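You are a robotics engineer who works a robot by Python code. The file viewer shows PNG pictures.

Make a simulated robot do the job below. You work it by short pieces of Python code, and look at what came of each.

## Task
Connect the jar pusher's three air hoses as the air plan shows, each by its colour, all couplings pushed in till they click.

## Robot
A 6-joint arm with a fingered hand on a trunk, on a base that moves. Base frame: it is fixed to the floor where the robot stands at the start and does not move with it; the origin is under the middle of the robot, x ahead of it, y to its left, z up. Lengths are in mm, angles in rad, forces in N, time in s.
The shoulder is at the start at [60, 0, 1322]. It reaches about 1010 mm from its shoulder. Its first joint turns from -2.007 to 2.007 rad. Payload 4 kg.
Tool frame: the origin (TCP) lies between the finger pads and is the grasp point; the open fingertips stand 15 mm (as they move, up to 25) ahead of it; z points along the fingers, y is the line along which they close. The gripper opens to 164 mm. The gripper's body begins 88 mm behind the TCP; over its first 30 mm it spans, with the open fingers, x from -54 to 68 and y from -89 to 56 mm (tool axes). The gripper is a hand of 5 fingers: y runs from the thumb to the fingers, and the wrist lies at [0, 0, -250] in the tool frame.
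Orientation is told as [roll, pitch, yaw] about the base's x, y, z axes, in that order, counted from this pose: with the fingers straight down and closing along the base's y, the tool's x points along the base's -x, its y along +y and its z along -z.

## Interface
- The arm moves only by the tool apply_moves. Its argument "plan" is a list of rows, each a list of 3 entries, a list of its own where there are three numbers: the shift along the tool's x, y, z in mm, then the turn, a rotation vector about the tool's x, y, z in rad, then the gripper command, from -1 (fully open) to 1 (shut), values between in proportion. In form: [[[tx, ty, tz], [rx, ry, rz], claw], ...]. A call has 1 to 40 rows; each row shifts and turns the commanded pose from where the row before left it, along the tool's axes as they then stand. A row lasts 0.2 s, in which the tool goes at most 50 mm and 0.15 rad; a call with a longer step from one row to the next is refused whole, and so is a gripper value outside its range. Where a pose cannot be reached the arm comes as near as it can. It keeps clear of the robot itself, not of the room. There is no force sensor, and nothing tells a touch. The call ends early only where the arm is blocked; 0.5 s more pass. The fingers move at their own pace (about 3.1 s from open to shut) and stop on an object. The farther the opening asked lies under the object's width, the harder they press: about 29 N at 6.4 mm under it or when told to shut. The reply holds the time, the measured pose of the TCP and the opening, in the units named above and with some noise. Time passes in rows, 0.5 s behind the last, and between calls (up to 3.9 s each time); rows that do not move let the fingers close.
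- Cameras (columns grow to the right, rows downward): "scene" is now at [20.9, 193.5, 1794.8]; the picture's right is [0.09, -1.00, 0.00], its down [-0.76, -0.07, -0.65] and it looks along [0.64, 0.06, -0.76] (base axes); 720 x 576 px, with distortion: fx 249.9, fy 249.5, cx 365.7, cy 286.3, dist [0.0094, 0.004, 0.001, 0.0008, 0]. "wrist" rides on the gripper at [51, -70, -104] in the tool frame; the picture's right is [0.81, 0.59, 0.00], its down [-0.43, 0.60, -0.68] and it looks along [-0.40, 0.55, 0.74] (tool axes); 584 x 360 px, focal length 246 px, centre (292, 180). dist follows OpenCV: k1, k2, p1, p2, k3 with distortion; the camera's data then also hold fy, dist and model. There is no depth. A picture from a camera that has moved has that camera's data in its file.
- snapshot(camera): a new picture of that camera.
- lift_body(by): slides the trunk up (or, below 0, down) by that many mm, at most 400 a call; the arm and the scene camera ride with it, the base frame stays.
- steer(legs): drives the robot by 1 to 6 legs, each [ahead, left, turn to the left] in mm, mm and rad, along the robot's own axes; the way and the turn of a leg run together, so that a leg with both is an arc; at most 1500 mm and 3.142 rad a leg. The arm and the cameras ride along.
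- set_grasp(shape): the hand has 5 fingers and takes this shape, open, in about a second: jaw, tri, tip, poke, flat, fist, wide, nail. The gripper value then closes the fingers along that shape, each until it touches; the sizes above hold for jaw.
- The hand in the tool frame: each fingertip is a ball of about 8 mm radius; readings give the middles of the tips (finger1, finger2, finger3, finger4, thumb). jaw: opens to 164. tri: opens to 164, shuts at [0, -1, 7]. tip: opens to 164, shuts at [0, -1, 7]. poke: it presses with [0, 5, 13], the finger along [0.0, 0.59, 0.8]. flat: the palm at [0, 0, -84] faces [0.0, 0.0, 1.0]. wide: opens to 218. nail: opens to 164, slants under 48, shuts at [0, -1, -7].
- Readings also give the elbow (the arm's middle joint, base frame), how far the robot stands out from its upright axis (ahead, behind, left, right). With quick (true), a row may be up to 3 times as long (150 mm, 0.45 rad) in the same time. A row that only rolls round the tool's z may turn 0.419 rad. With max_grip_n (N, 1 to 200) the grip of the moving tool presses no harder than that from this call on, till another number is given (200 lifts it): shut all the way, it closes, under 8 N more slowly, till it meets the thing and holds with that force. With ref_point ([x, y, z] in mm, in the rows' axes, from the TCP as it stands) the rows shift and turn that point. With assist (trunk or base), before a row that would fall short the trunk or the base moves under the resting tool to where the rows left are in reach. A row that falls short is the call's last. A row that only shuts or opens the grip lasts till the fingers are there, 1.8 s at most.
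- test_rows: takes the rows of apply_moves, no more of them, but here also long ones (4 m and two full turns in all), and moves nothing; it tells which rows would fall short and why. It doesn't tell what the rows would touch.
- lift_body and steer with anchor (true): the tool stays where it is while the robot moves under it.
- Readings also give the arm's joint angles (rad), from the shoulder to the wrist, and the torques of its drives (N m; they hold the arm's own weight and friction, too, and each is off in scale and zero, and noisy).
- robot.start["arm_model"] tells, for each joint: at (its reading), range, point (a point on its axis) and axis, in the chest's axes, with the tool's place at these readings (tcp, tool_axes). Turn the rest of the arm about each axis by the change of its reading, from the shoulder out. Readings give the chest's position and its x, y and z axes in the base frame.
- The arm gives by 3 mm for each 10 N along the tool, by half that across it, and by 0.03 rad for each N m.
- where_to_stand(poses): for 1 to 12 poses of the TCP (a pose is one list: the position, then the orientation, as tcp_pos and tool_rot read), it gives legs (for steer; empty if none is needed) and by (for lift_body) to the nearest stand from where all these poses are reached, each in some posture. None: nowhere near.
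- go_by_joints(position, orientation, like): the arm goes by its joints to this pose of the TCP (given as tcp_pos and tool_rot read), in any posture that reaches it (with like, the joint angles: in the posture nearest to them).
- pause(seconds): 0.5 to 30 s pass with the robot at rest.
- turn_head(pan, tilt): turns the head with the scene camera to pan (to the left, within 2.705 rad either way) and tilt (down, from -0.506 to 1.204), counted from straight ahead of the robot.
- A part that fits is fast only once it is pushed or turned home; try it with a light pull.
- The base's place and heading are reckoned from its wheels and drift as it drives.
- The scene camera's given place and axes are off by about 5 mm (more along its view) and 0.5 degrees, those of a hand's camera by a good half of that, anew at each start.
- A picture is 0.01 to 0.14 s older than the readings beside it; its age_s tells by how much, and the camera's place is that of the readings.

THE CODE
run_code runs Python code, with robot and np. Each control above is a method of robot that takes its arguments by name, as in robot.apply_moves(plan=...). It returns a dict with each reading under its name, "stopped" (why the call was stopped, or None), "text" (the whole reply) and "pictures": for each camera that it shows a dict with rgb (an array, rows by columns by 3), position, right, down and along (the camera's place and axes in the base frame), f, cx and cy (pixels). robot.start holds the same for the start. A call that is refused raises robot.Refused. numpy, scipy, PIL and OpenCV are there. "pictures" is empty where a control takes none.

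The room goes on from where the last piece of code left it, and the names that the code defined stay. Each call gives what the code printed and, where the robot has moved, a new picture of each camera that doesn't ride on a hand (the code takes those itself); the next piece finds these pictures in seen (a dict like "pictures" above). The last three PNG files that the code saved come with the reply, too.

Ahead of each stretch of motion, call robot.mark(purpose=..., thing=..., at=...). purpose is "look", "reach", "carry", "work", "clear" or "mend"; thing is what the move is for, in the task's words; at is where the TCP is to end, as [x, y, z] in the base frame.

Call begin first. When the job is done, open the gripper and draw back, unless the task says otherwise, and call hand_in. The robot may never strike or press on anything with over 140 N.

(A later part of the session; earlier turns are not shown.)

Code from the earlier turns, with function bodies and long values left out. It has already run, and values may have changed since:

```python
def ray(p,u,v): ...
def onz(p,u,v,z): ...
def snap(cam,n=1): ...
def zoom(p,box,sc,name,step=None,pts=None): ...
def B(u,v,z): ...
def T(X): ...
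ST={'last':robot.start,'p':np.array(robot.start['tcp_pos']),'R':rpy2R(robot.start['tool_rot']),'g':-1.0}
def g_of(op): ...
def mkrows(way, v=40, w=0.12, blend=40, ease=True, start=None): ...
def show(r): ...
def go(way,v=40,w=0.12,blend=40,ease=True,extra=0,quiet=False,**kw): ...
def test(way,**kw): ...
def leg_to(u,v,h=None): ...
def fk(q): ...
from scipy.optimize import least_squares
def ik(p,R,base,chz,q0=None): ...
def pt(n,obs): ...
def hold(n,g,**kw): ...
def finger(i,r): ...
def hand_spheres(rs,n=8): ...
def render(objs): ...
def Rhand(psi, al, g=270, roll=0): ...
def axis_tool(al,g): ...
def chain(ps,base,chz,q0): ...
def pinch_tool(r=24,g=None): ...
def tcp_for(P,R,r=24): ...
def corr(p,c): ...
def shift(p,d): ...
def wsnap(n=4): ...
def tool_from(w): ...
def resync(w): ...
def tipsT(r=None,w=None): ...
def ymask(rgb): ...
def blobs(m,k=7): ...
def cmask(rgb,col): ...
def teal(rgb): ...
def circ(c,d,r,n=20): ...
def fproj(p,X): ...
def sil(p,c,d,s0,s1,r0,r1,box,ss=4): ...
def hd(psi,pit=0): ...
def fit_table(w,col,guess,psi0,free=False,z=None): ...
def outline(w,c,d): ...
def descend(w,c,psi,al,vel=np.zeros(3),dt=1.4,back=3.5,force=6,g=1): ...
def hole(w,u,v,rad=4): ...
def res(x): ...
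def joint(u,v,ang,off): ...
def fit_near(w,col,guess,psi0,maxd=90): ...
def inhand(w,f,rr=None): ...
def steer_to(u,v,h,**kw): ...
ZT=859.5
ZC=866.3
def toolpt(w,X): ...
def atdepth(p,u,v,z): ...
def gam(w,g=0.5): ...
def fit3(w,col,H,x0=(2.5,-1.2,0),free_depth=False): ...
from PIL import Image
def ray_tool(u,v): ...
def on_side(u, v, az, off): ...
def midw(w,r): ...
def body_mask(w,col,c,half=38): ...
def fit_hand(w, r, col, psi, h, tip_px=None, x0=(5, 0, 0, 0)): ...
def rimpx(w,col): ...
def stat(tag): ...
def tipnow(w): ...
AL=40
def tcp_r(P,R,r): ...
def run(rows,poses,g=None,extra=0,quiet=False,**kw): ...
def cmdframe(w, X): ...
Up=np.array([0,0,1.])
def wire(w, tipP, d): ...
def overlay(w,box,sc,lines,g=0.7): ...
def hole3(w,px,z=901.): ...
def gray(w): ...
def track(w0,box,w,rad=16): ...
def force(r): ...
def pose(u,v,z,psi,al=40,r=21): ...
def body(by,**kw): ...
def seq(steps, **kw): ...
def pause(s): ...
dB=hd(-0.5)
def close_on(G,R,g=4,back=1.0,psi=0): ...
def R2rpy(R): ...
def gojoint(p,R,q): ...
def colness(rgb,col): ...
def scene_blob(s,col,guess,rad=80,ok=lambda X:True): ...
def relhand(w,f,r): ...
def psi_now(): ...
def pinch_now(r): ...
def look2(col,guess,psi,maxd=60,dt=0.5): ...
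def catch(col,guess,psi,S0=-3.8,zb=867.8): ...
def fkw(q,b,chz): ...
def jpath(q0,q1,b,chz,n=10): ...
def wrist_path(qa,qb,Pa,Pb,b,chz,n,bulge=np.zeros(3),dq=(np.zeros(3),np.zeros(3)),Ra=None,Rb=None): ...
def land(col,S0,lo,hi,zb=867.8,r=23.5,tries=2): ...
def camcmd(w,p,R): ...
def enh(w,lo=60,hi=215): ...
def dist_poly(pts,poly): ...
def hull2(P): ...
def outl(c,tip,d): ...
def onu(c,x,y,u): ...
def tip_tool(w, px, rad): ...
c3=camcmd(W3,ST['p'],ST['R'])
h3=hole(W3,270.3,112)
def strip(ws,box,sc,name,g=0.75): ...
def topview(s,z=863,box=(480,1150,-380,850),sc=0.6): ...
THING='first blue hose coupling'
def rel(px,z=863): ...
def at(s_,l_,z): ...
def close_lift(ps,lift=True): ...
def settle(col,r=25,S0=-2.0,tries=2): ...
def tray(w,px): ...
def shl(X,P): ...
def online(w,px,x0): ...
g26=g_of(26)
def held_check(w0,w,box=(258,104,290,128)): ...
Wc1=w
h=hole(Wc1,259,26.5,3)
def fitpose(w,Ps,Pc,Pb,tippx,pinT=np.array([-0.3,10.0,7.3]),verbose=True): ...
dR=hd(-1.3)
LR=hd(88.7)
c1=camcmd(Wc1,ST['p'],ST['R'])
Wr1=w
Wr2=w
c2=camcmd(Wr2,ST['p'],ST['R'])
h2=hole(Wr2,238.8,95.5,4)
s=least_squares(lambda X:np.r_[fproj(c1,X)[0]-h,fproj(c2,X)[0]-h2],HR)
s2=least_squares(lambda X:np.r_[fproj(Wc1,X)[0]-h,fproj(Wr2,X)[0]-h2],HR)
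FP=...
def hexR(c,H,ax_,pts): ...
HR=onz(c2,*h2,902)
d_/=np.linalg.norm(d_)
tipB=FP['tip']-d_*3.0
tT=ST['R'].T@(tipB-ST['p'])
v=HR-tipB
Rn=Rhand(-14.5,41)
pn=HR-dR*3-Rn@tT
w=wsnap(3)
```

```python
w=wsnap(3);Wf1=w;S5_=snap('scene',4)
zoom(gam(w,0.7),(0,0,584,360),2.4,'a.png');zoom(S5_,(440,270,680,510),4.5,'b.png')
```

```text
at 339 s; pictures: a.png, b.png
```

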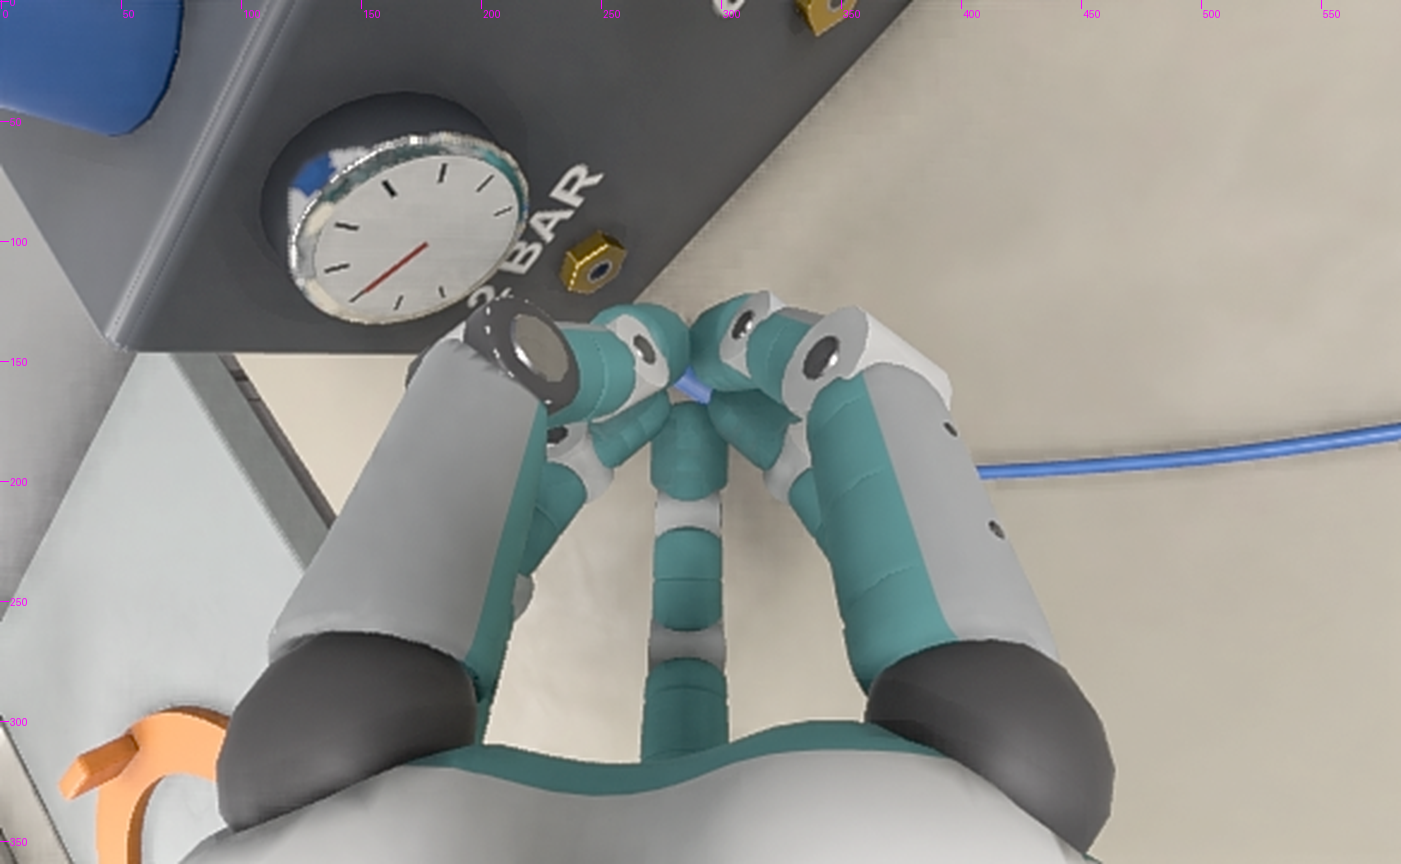

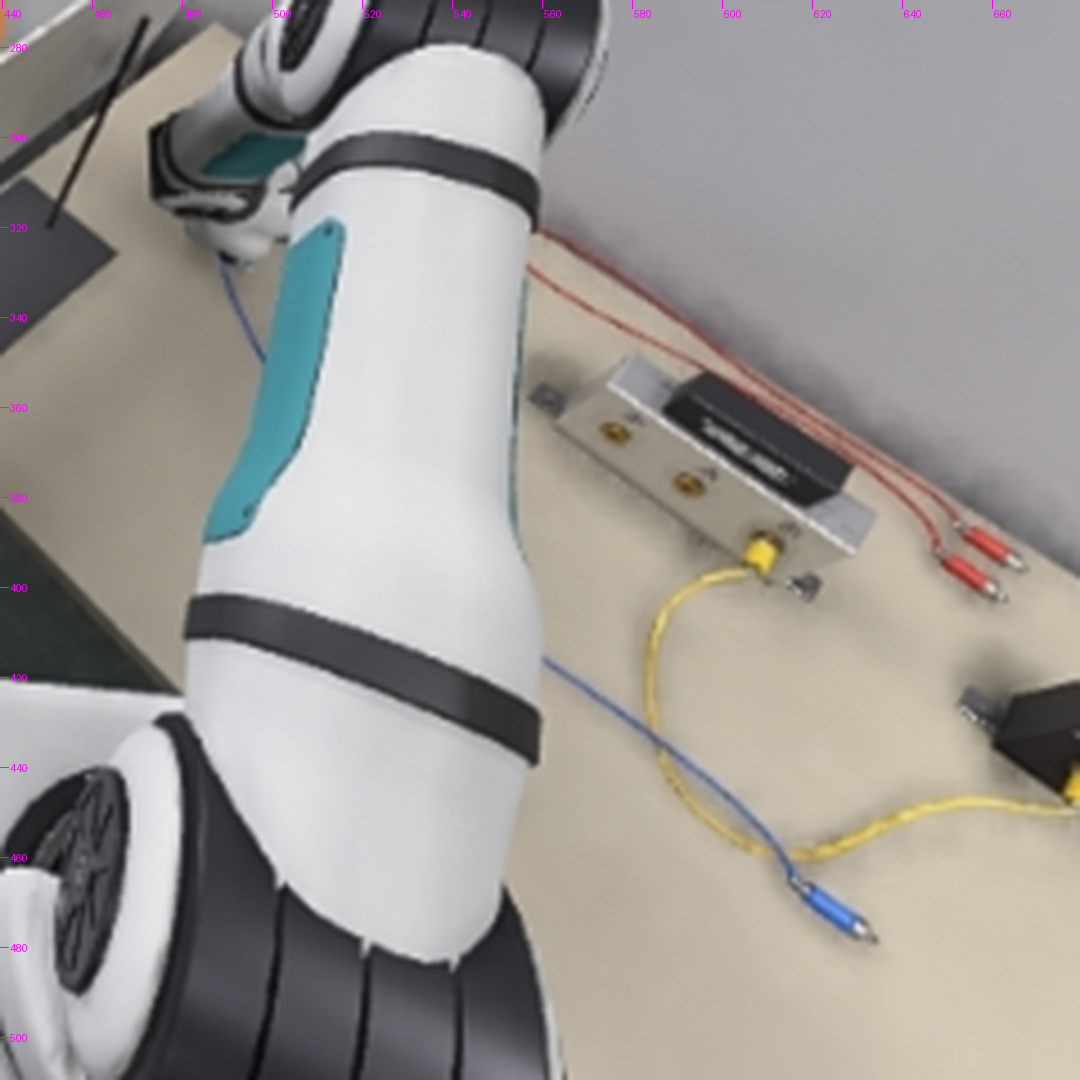

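```python
b=ST['last']['robot x, y, heading'];chz=ST['last']['chest position'][2]
X=onz(Wf1,288,161,ZC+3);print(T(X))
for ps in (0,10,15,20,25,30):
    p,R=pose(872,630,867,ps,40,21);print(ps,ik(p,R,b,chz)[:3])
R=Rhand(0,40);P=B(850,626,897)
robot.mark(purpose='mend',thing=THING,at=tcp_r(P,R,23.5).tolist())
rows,poses=mkrows([(tcp_r(P,R,23.5),R,None)],v=14,w=0.08)
run(rows,poses,g=g_of(31),max_grip_n=30)
w=wsnap(3);Wf2=w
zoom(gam(w,0.8),(200,40,440,280),4,'a.png')
```

```text
[909.06 643.83 869.3 ]
0 (array([ 0.38,  1.21,  0.  ,  1.58, -2.4 ,  0.4 , -0.37]), 0.0, 0.46)
10 (array([ 0.43,  1.2 ,  0.  ,  1.61, -2.79,  0.38, -0.17]), 0.0, 0.07)
15 (array([ 0.45,  1.2 ,  0.  ,  1.61, -2.99,  0.37, -0.07]), 0.0, -0.13)
20 (array([ 0.48,  1.2 ,  0.  ,  1.62, -3.19,  0.37,  0.03]), 0.0, -0.33)
25 (array([ 0.5 ,  1.2 ,  0.  ,  1.61, -3.39,  0.37,  0.13]), 0.0, -0.53)
30 (array([ 0.53,  1.2 ,  0.  ,  1.6 , -3.59,  0.38,  0.22]), 0.0, -0.73)
t 340.4 stopped None | tcp(T) [861.6  621.33 913.9 ] rpy [-0.699, -0.006, 1.704] open 31.3 | err [ 1.54 -4.67 -0.68] [0.006, -0.0, 0.0]
  q [0.384, 1.101, 0.0, 1.724, -2.48, 0.426, -0.291] tau [-0.21, -24.76, 0.5, -5.99, -0.1, 0.8, -0.07] base [151.8, 400.5, 0.93] chest z 1352.9
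at 340 s; pictures: scene, a.png
```

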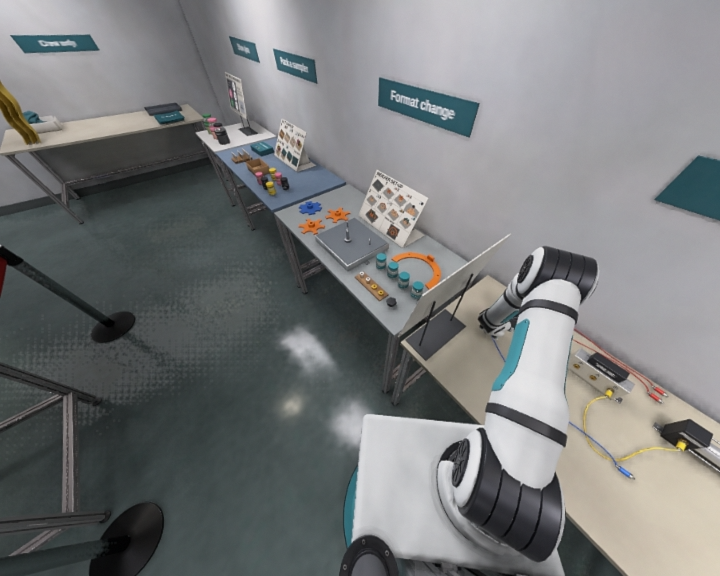

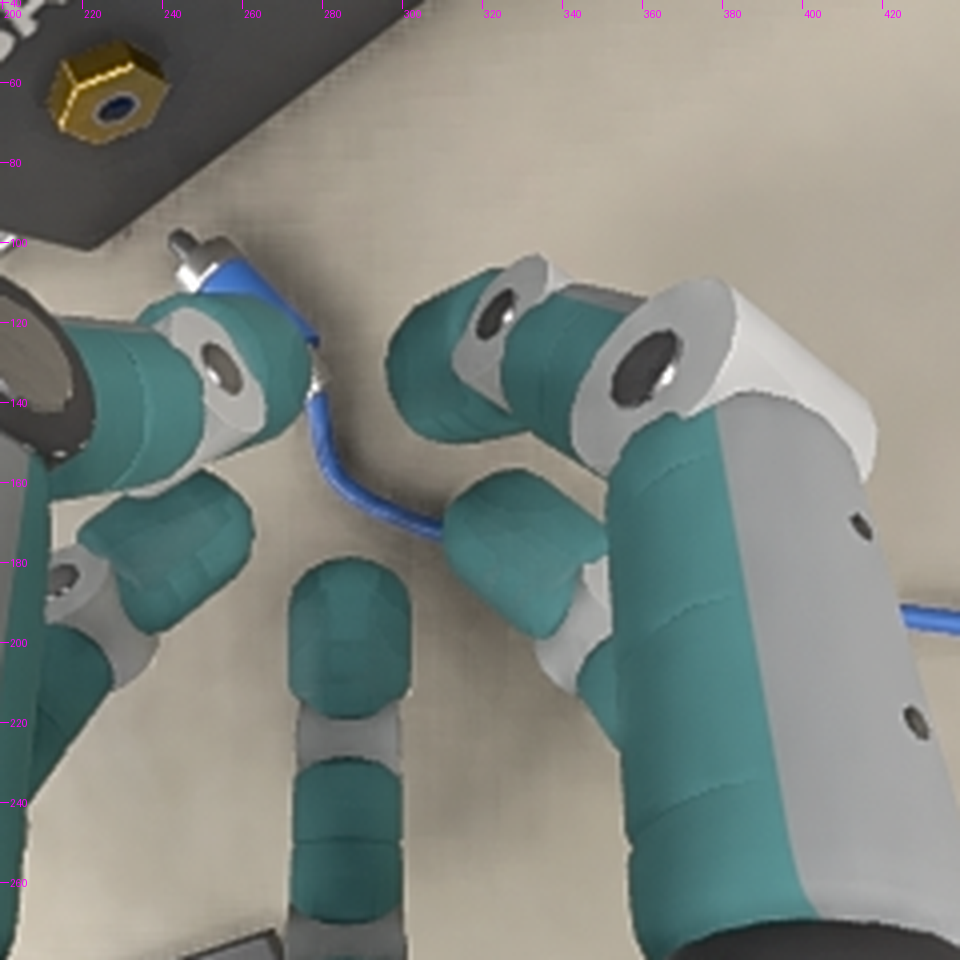

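```python
cf=camcmd(Wf2,ST['p'],ST['R'])
tipc=onz(cf,244.8,100,ZC);ce=onz(cf,278,137,ZC);v_=T(tipc-ce);ps=float(np.degrees(np.arctan2(v_[1],v_[0])));print('tip',T(tipc).round(1),'cone end',T(ce).round(1),ps,np.linalg.norm(v_))
f=fit_table(cf,'b',tipc-hd(ps)*23.3,ps);print(T(f[0]).round(1),f[1:])
print('face foot',T(onz(cf,222,101,ZT)).round(1),T(onz(cf,300,44,ZT)).round(1),'hole',T(onz(cf,228.3,66,902)).round(1))
def tri(vs):
    s=least_squares(lambda X:np.concatenate([fproj(c,X)[0]-np.array(h_) for c,h_ in vs]),HR);return T(s.x).round(1),s.fun.round(1)
print('dial hub',tri([(Wr1,(154.5,65.5)),(Wf1,(177.5,101.3))]),'hole',tri([(Wr1,(239,95.5)),(Wf1,(249.6,112.7))]))
rim=tipc-hd(ps)*33.95;Wh2=cf
print('hose',[rel(p) for p in [(278.5,143),(281,155),(288,163.5),(299,169),(309,172)]])
Image.fromarray(overlay(cf,(230,85,320,180),10,wire(cf,tipc+hd(ps)*2.5,hd(ps)))).save('a.png')
```

```text
tip [929.  651.6 866.3] cone end [890.3 640.4 866.3] 16.06759183058936 40.302521071708654
[906.6 645.5 866.3] (np.float64(12.359788120848776), np.float64(21.7), array([], dtype=float64))
face foot [943.6 674.1 859.5] [941.2 596.1 859.5] hole [935.7 635.  902. ]
dial hub (array([936.5, 633.8, 960.2]), array([ 1.8, -1.1, -1.8,  1.2])) hole (array([942. , 633.5, 899.5]), array([ 1.1, -0.6, -1.1,  0.7]))
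hose [(np.float64(-8.7), np.float64(3.9)), (np.float64(-16.7), np.float64(8.9)), (np.float64(-25.3), np.float64(9.2)), (np.float64(-34.4), np.float64(5.5)), (np.float64(-41.4), np.float64(1.3))]
at 340 s; pictures: a.png
```

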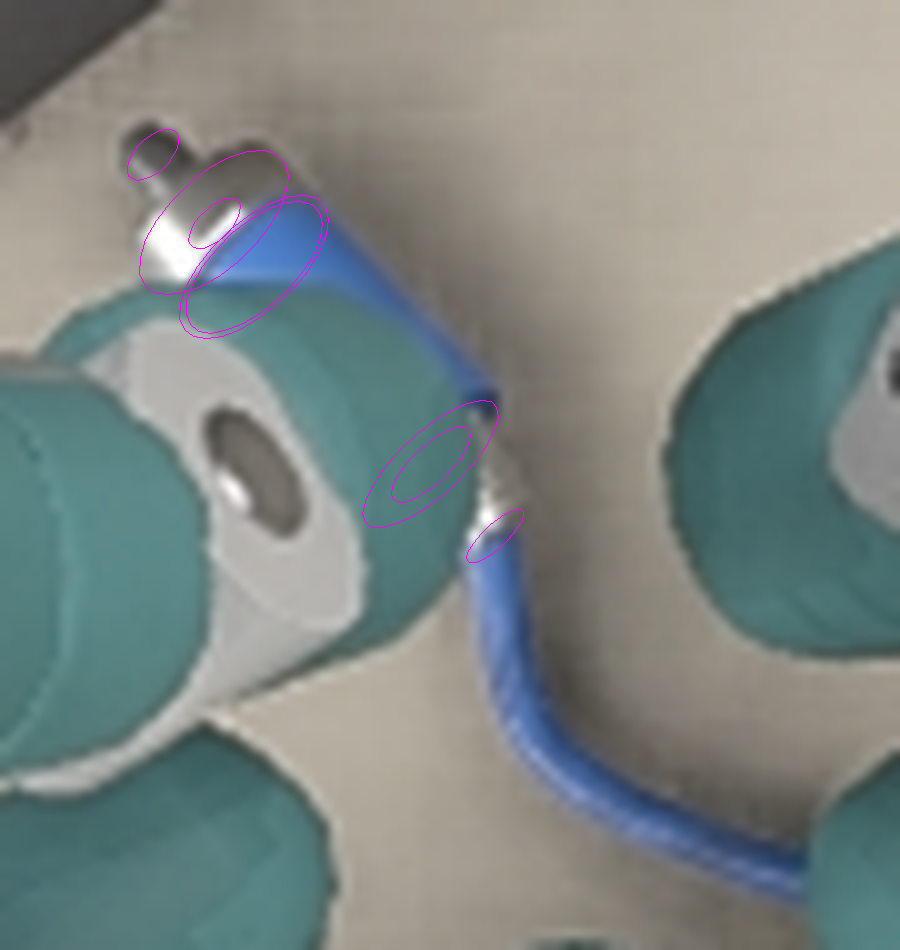

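```python
CL=[];ps=15.;R=Rhand(9.5,AL);rim=tipc-hd(ps)*33.95
robot.mark(purpose='mend',thing=THING,at=tcp_r(at(-6,0.7,866.6),R,21).tolist())
seq([(tcp_r(at(-36,-4,895),Rhand(2,AL),21),Rhand(2,AL),g26),(tcp_r(at(-22,-1,890),Rhand(6,AL),21),Rhand(6,AL),g26),(tcp_r(at(-11,1,884),R,21),R,g26),(tcp_r(at(-7,1.3,877),R,21),R,g26),(tcp_r(at(-6.2,1,870.5),R,21),R,g26),(tcp_r(at(-6.2,0.7,866.4),R,21),R,g26)],max_grip_n=30)
w=wsnap(1);CL.append(w);f=fit_table(w,'b',at(10,0,ZC),ps);s,l,z=relhand(w,f,21);dy=f[1]-psi_now();print('s %.1f l %.1f z %.1f yaw %.1f cost %.0f'%(s,l,z,dy,f[2]),np.round(ST['last']['fingertips'],1).tolist())
strip(CL,(240,90,350,215),6,'a.png')
```

```text
t 342.1 stopped None | tcp(T) [900.52 640.74 882.9 ] rpy [-0.699, 0.003, 1.873] open 25.0 | err [ 2.05 -2.54  0.22] [-0.003, -0.002, 0.003]
  q [0.428, 1.223, 0.0, 1.538, -2.735, 0.333, -0.236] tau [0.07, -24.75, 0.29, -5.72, -0.06, 0.62, -0.05] base [151.8, 400.5, 0.93] chest z 1352.9
s -5.9 l -1.1 z 868.4 yaw 6.4 cost 33 [[19.9, -6.3, 5.9], [11.2, 16.2, 5.6], [-11.7, 16.2, 6.5], [-19.5, -6.1, 7.3], [0.2, -21.0, 7.4]]
at 342 s; pictures: scene, a.png
```

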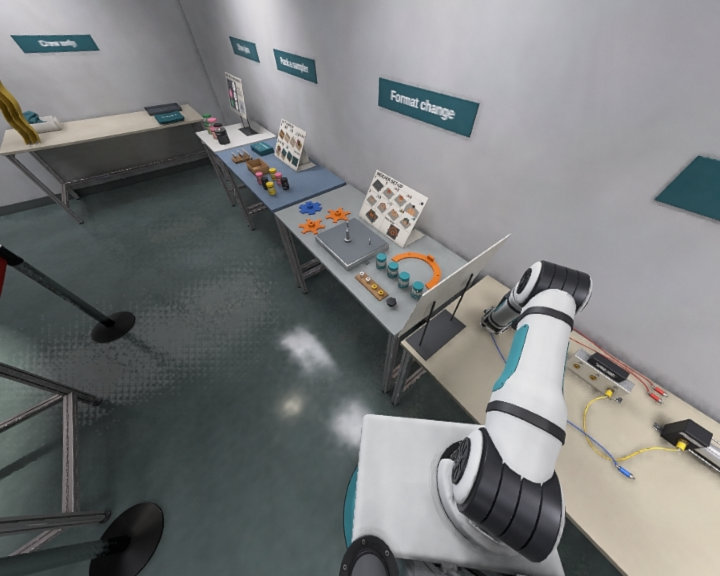

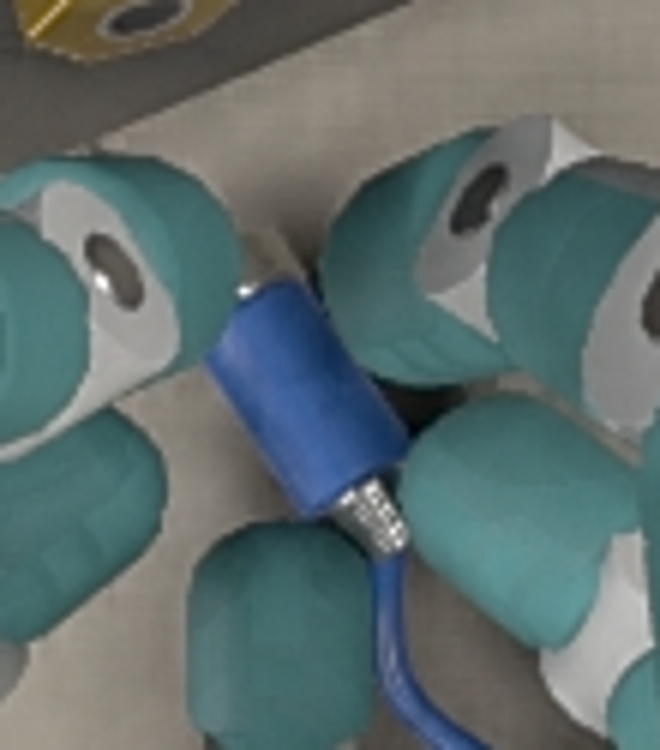

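```python
p0=ST['p'].copy();g8=g_of(8);ph=psi_now()
seq([(p0-Up*1.5-hd(ph)*0.5,None,g8),(p0-Up*1.8-hd(ph)*2.5,None,g8),(p0-Up*1.8-hd(ph)*3.5,None,g8)],max_grip_n=30)
CL.append(wsnap(1));print(np.round(ST['last']['fingertips'],1).tolist())
r=pause(1.0);CL.append(wsnap(1));print(np.round(r['fingertips'],1).tolist())
strip(CL,(245,95,330,205),5,'a.png')
```

```text
t 343.3 stopped None | tcp(T) [898.75 639.57 880.4 ] rpy [-0.699, 0.003, 1.873] open 11.5 | err [ 3.73 -3.14 -0.48] [-0.003, -0.002, 0.003]
  q [0.428, 1.227, 0.0, 1.545, -2.745, 0.344, -0.223] tau [-0.1, -25.79, 0.15, -6.23, -0.01, 0.93, -0.13] base [151.8, 400.5, 0.93] chest z 1352.9
[[8.0, -2.3, 4.4], [8.3, 7.3, 4.6], [-7.9, 7.2, 3.7], [-7.2, -2.0, 2.3], [-0.3, -7.6, 4.9]]
t 344.3 stopped None | tcp(T) [898.8  639.16 882.  ] rpy [-0.7, 0.004, 1.875] open 7.4 | err [ 3.77 -3.55  1.12] [-0.003, -0.003, 0.005]
  q [0.428, 1.223, 0.0, 1.546, -2.744, 0.344, -0.223] tau [-0.59, -23.32, 0.21, -5.97, 0.07, 0.45, -0.13] base [151.8, 400.5, 0.93] chest z 1352.9
[[12.0, -4.0, 7.2], [9.3, 9.1, 7.4], [-8.0, 8.9, 7.0], [-11.3, -3.4, 7.2], [-0.5, -13.6, 6.7]]
at 344 s; pictures: scene, a.png
```

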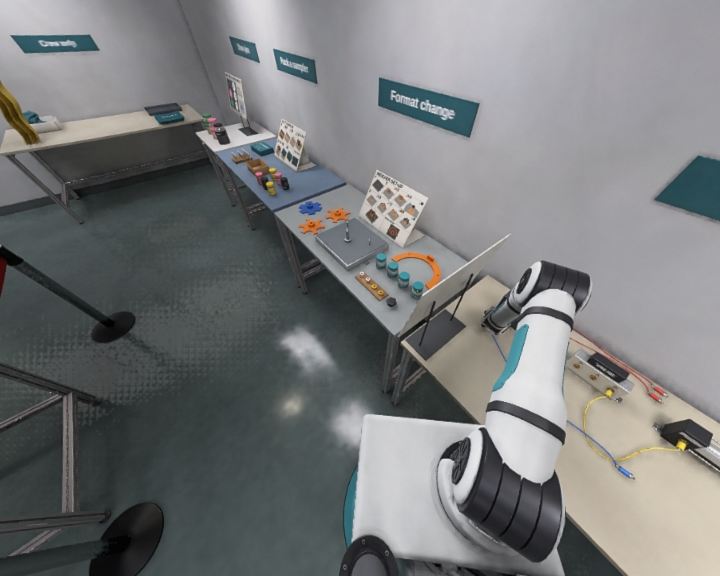

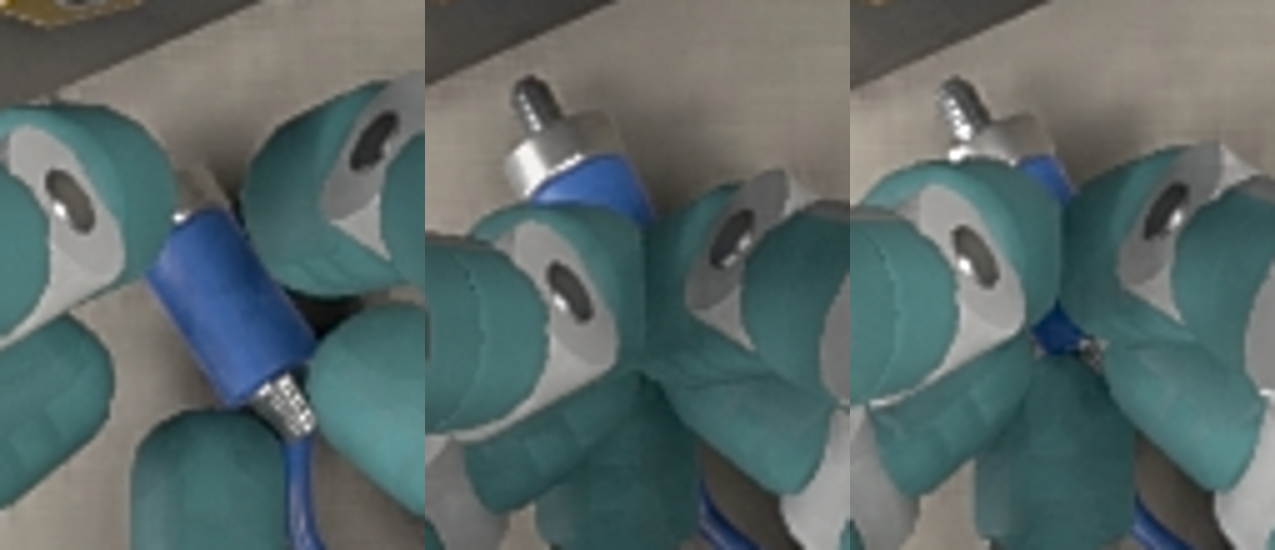

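```python
cc=camcmd(CL[-1],ST['p'],ST['R']);print('tip now',T(onz(cc,266.5,114,ZC)).round(1))
HR=B(935.7,634.5,902);tT=np.array([-8.5,-21.5,38.])
Rn=Rhand(-9,41);pn=HR-dR*8-Rn@tT;print(T(pn),T(ST['p']))
p0=ST['p'].copy()
robot.mark(purpose='carry',thing='first blue hose coupling to the regulator port 2 BAR',at=pn.tolist())
go([(p0-dR*8+Up*9-LR*1,Rhand(6,40),None),(pn-dR*3-Up*6,Rhand(-6,41),None),(pn,Rn,None)],v=11,w=0.085,blend=6,ease=False)
w=wsnap(2);Wr4=w;print(np.round(ST['last']['fingertips'],1).tolist())
zoom(gam(w,0.7),(232,85,305,178),11,'a.png',step=2)
```

```text
tip now [931.7 650.1 866.3]
[885.72 632.72 916.57] [895.02 642.71 880.88]
t 346.0 stopped None | tcp(T) [887.9  630.12 915.9 ] rpy [-0.715, -0.004, 1.552] open 7.7 | err [ 2.18 -2.6  -0.67] [0.004, 0.0, 0.005]
  q [0.346, 1.148, 0.0, 1.592, -2.079, 0.438, -0.539] tau [-0.85, -25.98, 0.47, -6.32, -0.16, 0.92, -0.13] base [151.8, 400.5, 0.93] chest z 1352.9
[[12.0, -4.0, 7.2], [7.2, 10.2, 7.0], [-8.3, 11.0, 6.9], [-11.7, -4.2, 6.9], [-0.5, -13.6, 6.7]]
at 346 s; pictures: scene, a.png
```

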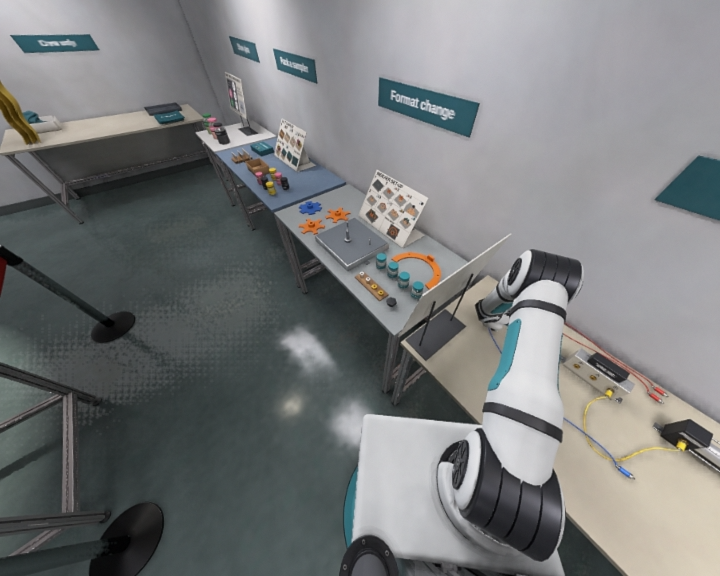

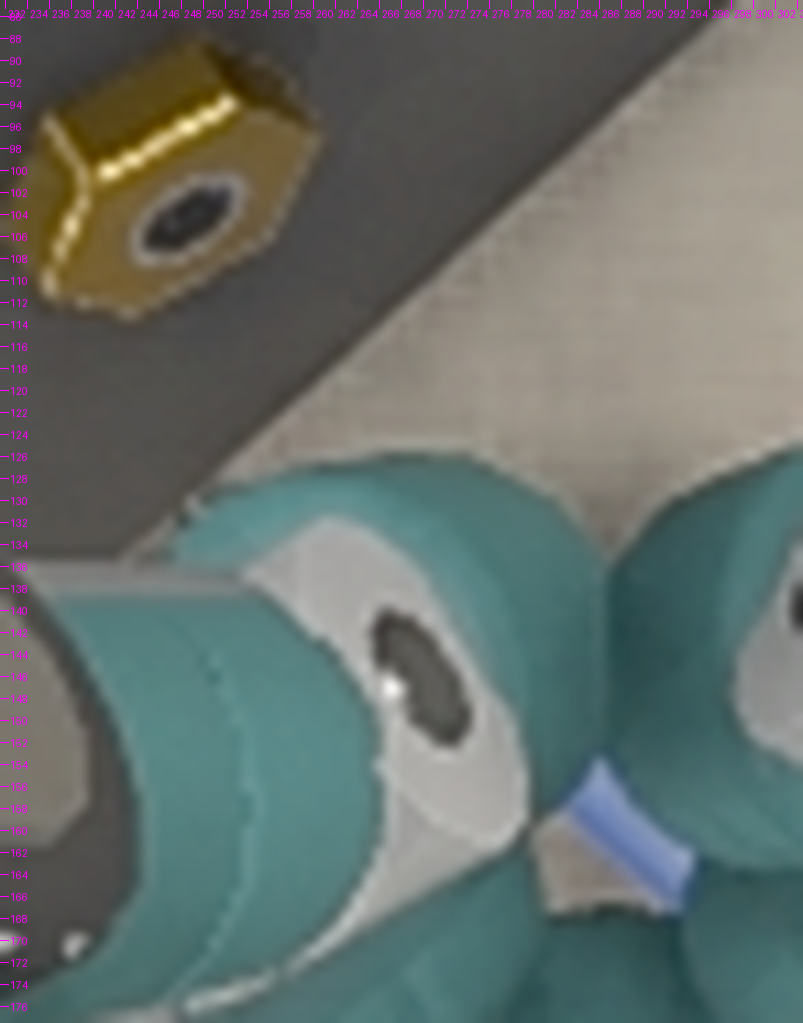

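```python
cc=camcmd(Wr4,ST['p'],ST['R']);print('tip?',T(onz(cc,249.5,132,ZC)).round(1),'body edge',T(onz(cc,283,158,ZC+2)).round(1),T(onz(cc,291,166,ZC+2)).round(1))
R=Rhand(6,40);P=B(866,638,890)
robot.mark(purpose='mend',thing=THING,at=tcp_r(P,R,22).tolist())
rows,poses=mkrows([(tcp_r(P,R,22),R,None)],v=12,w=0.09)
run(rows,poses,g=g_of(28),max_grip_n=30)
w=wsnap(3);Wf3=w
zoom(gam(w,0.8),(225,70,345,210),7,'a.png')
```

```text
tip? [938.3 660.5 866.3] body edge [903.9 648.6 868.3] [895.2 646.9 868.3]
t 347.4 stopped None | tcp(T) [876.12 636.34 906.2 ] rpy [-0.696, 0.001, 1.81] open 27.0 | err [ 1.04 -2.62 -0.6 ] [-0.001, 0.002, 0.001]
  q [0.4, 1.136, 0.0, 1.66, -2.615, 0.38, -0.269] tau [0.09, -24.7, 0.31, -6.13, -0.13, 0.94, -0.05] base [151.8, 400.5, 0.93] chest z 1352.9
at 347 s; pictures: scene, a.png
```

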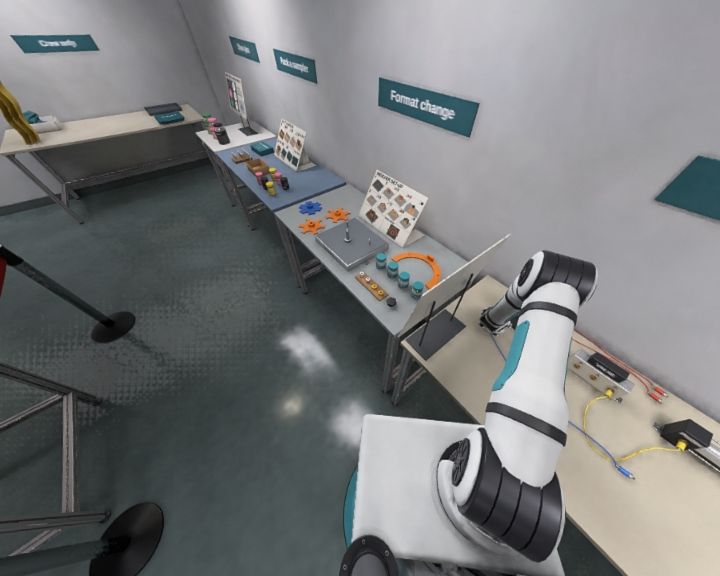

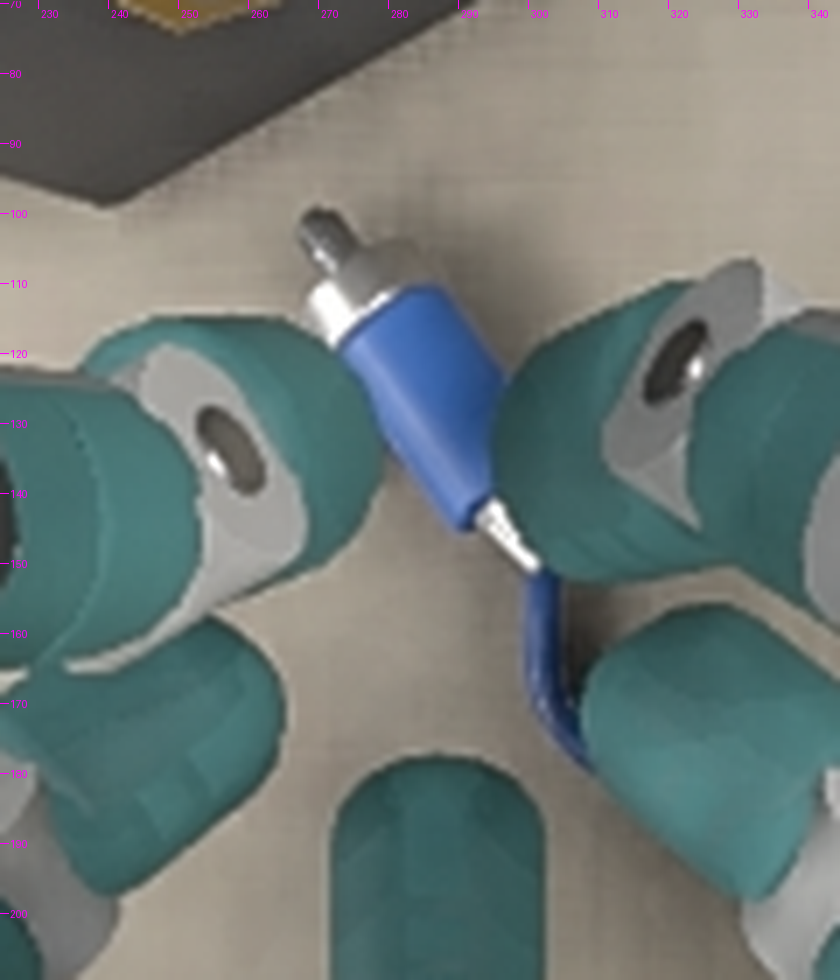

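```python
cf=camcmd(Wf3,ST['p'],ST['R'])
tipc=onz(cf,270.5,102.7,ZC);ce=onz(cf,302,149.5,ZC);v_=T(tipc-ce);ps=float(np.degrees(np.arctan2(v_[1],v_[0])));print('tip',T(tipc).round(1),ps,np.linalg.norm(v_))
f=fit_table(cf,'b',tipc-hd(ps)*23.3,ps);print(T(f[0]).round(1),f[1:],T(tipc-hd(ps)*23.3).round(1))
CL=[];R=Rhand(min(ps,9.5),AL);rim=tipc-hd(ps)*33.95
robot.mark(purpose='mend',thing=THING,at=tcp_r(at(-6,0.7,866.6),R,21).tolist())
seq([(tcp_r(at(-15,0,886),R,21),R,g26),(tcp_r(at(-8,1,880),R,21),R,g26),(tcp_r(at(-6,1,874),R,21),R,g26),(tcp_r(at(-5.8,0.8,869.5),R,21),R,g26),(tcp_r(at(-5.8,0.5,866.2),R,21),R,g26)],max_grip_n=7)
w=wsnap(1);CL.append(w);f=fit_table(w,'b',at(10,0,ZC),ps);s,l,z=relhand(w,f,21);dy=f[1]-psi_now();print('s %.1f l %.1f z %.1f yaw %.1f cost %.0f'%(s,l,z,dy,f[2]),np.round(ST['last']['fingertips'],1).tolist())
if -8.5<s<-3 and abs(l)<2.5 and f[2]<110:
    p0=ST['p'].copy();g16=g_of(16)
    seq([(p0-Up*0.8,None,g16),(p0-Up*1.6,None,g16),(p0-Up*2.0,None,g16),(None,None,g16)],max_grip_n=7)
    CL.append(wsnap(1));print(np.round(ST['last']['fingertips'],1).tolist())
strip(CL,(245,95,330,205),7,'a.png')
```

```text
tip [926.5 649.2 866.3] 13.6309505105731 40.7794171049347
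[903.9 642.9 866.3] (np.float64(18.39749498227984), np.float64(56.7), array([], dtype=float64)) [903.9 643.8 866.3]
t 348.8 stopped None | tcp(T) [898.32 640.13 884.3 ] rpy [-0.701, -0.001, 1.869] open 25.7 | err [ 2.17 -1.64  1.82] [0.002, -0.002, -0.001]
  q [0.429, 1.222, 0.0, 1.55, -2.752, 0.347, -0.209] tau [-0.17, -23.13, 0.15, -6.32, 0.02, 0.55, -0.12] base [151.7, 400.5, 0.93] chest z 1352.9
s -6.1 l -1.2 z 867.7 yaw 4.5 cost 58 [[19.8, -7.3, 5.8], [13.2, 14.4, 5.6], [-12.9, 14.8, 6.3], [-19.6, -6.8, 6.6], [0.0, -21.2, 6.3]]
t 350.3 stopped None | tcp(T) [899.24 639.5  881.3 ] rpy [-0.703, -0.003, 1.869] open 16.1 | err [ 3.09 -2.27  0.82] [0.004, -0.004, -0.001]
  q [0.429, 1.225, 0.0, 1.546, -2.754, 0.349, -0.206] tau [-0.21, -23.2, 0.44, -5.27, -0.05, 0.32, -0.03] base [151.8, 400.5, 0.93] chest z 1352.9
[[14.7, -5.4, 5.6], [9.4, 11.6, 6.8], [-9.9, 12.2, 7.2], [-15.3, -5.3, 7.3], [0.7, -15.9, 6.9]]
at 350 s; pictures: scene, a.png
```

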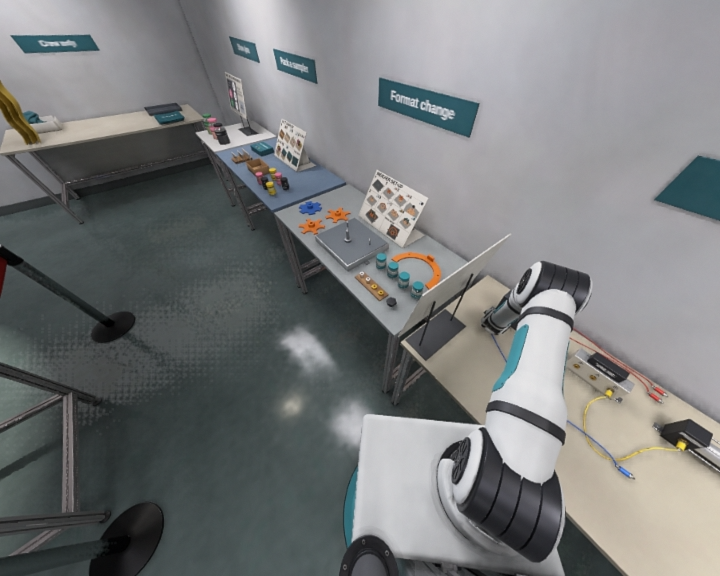

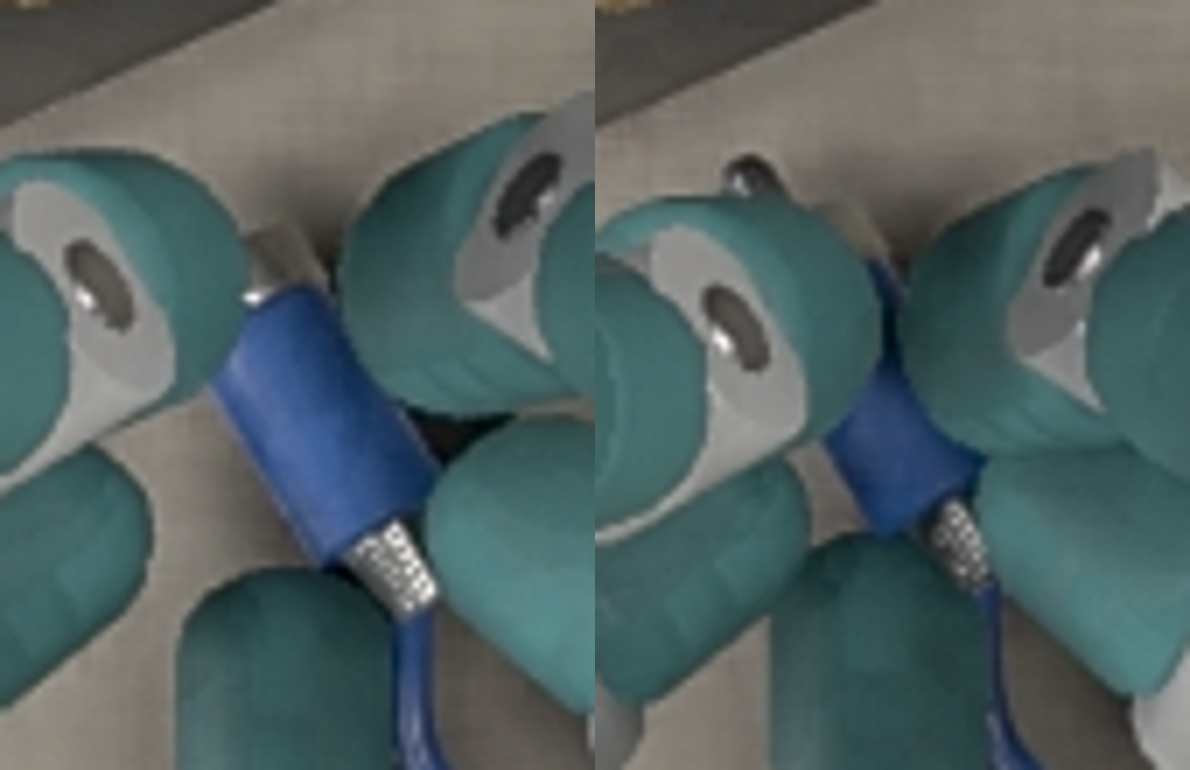

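```python
tT=np.array([-7.5,-17.5,41.])
Rn=Rhand(-6,44);pn=HR-dR*9-Rn@tT;p0=ST['p'].copy();print(T(pn))
robot.mark(purpose='carry',thing='first blue hose coupling to the regulator port 2 BAR',at=pn.tolist())
go([(p0+Up*4-dR*1,None,None),(p0-dR*7+Up*15-LR*2,Rhand(5,41),None)],v=5,w=0.06,blend=3,ease=False,max_grip_n=7)
CL.append(wsnap(1));print(np.round(ST['last']['fingertips'],1).tolist())
strip(CL[-2:],(245,95,330,205),7,'a.png')
```

```text
[885.07 631.54 919.34]
t 351.6 stopped None | tcp(T) [891.38 636.52 895.9 ] rpy [-0.714, 0.001, 1.79] open 16.2 | err [ 2.27 -3.41  0.42] [-0.001, 0.001, -0.001]
  q [0.401, 1.187, 0.0, 1.595, -2.581, 0.386, -0.29] tau [-0.3, -25.02, 0.52, -6.66, 0.07, 0.86, -0.19] base [151.8, 400.5, 0.93] chest z 1352.9
[[14.7, -5.4, 5.6], [9.4, 14.0, 7.0], [-9.8, 14.3, 8.0], [-15.3, -5.3, 7.3], [0.7, -15.9, 6.9]]
at 352 s; pictures: scene, a.png
```

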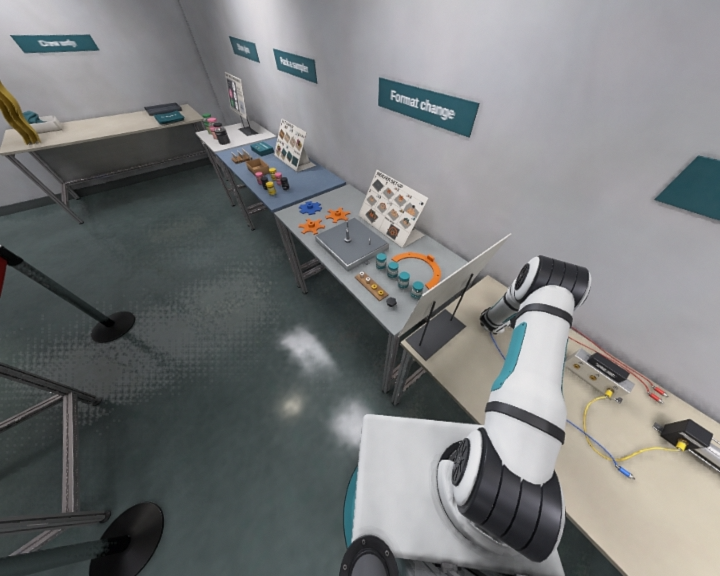

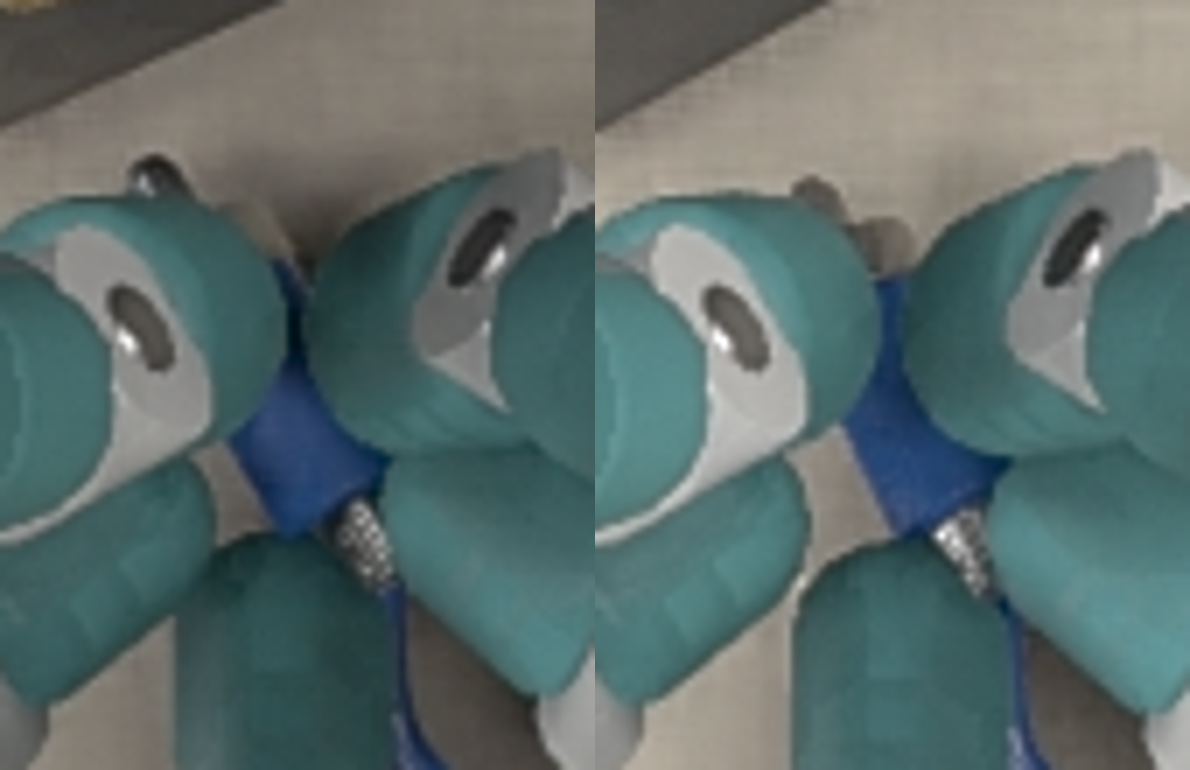

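```python
PINn=np.array([0,14.1,7.4])
Rn=Rhand(-5,55);Pn=HR-dR*53+Up*4;pn=Pn-Rn@PINn;print(T(pn),T(ST['p']+ST['R']@PINn))
go([(pn,Rn,None)],v=7,w=0.06,ease=False,max_grip_n=7)
CL.append(wsnap(1));print(np.round(ST['last']['fingertips'],1).tolist())
zoom(gam(CL[-1],0.7),(240,80,330,200),9,'a.png',step=5)
```

```text
[884.73 635.53 921.79] [883.34 639.42 880.65]
t 353.5 stopped None | tcp(T) [886.68 630.79 921.  ] rpy [-0.964, -0.001, 1.621] open 16.4 | err [ 1.95 -4.74 -0.79] [0.001, -0.004, 0.004]
  q [0.318, 1.203, 0.0, 1.665, -2.438, 0.742, -0.213] tau [-0.89, -24.16, 0.24, -6.13, -0.09, 1.17, -0.14] base [151.8, 400.5, 0.93] chest z 1352.9
[[14.7, -5.4, 5.6], [9.7, 13.0, 6.8], [-9.7, 12.7, 6.2], [-15.3, -5.3, 7.3], [0.7, -15.9, 6.9]]
at 354 s; pictures: scene, a.png
```

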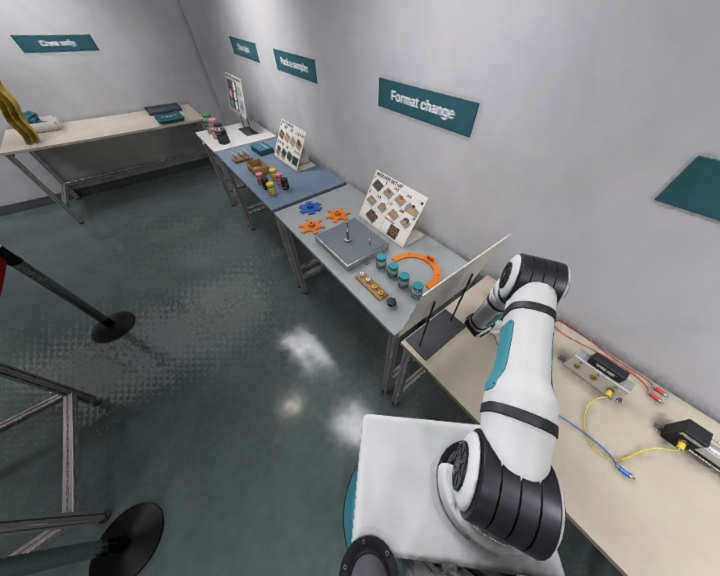

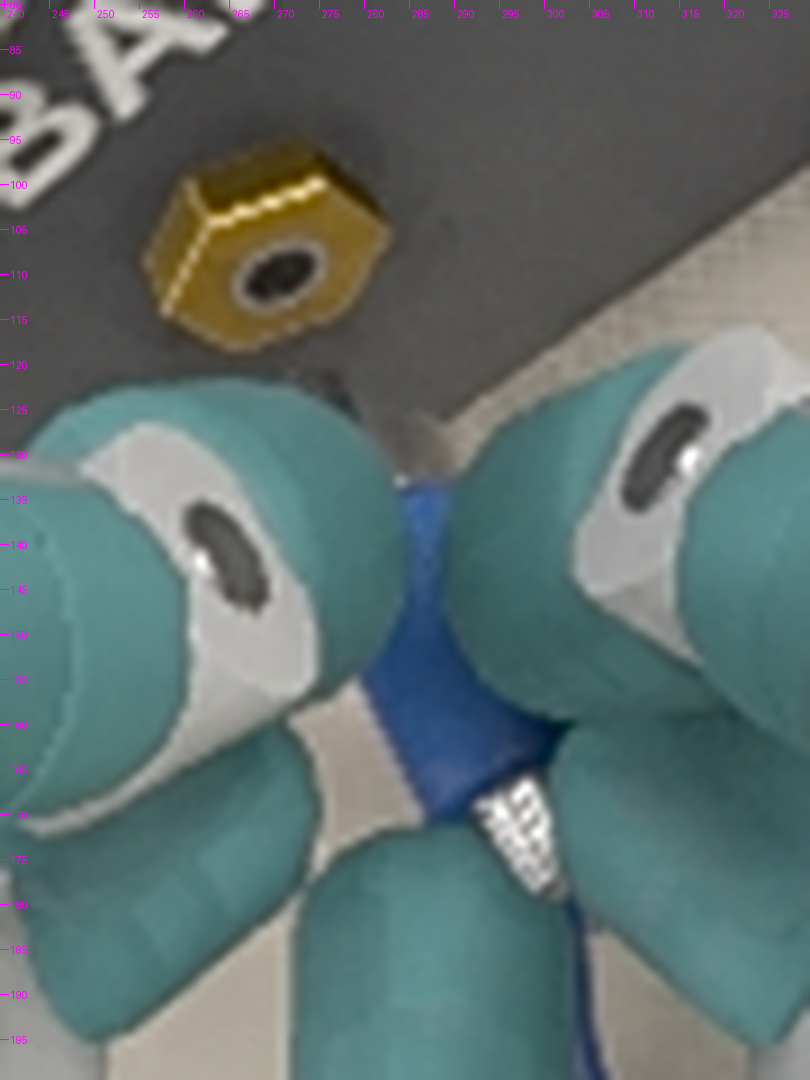

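```python
w=wsnap(4);Wr5=w
zoom(enh(w,35,150),(262,104,298,140),26,'a.png',step=2)
zoom(enh(w,20,200),(272,146,312,186),20,'b.png',step=2)
```

```text
at 354 s; pictures: a.png, b.png
```

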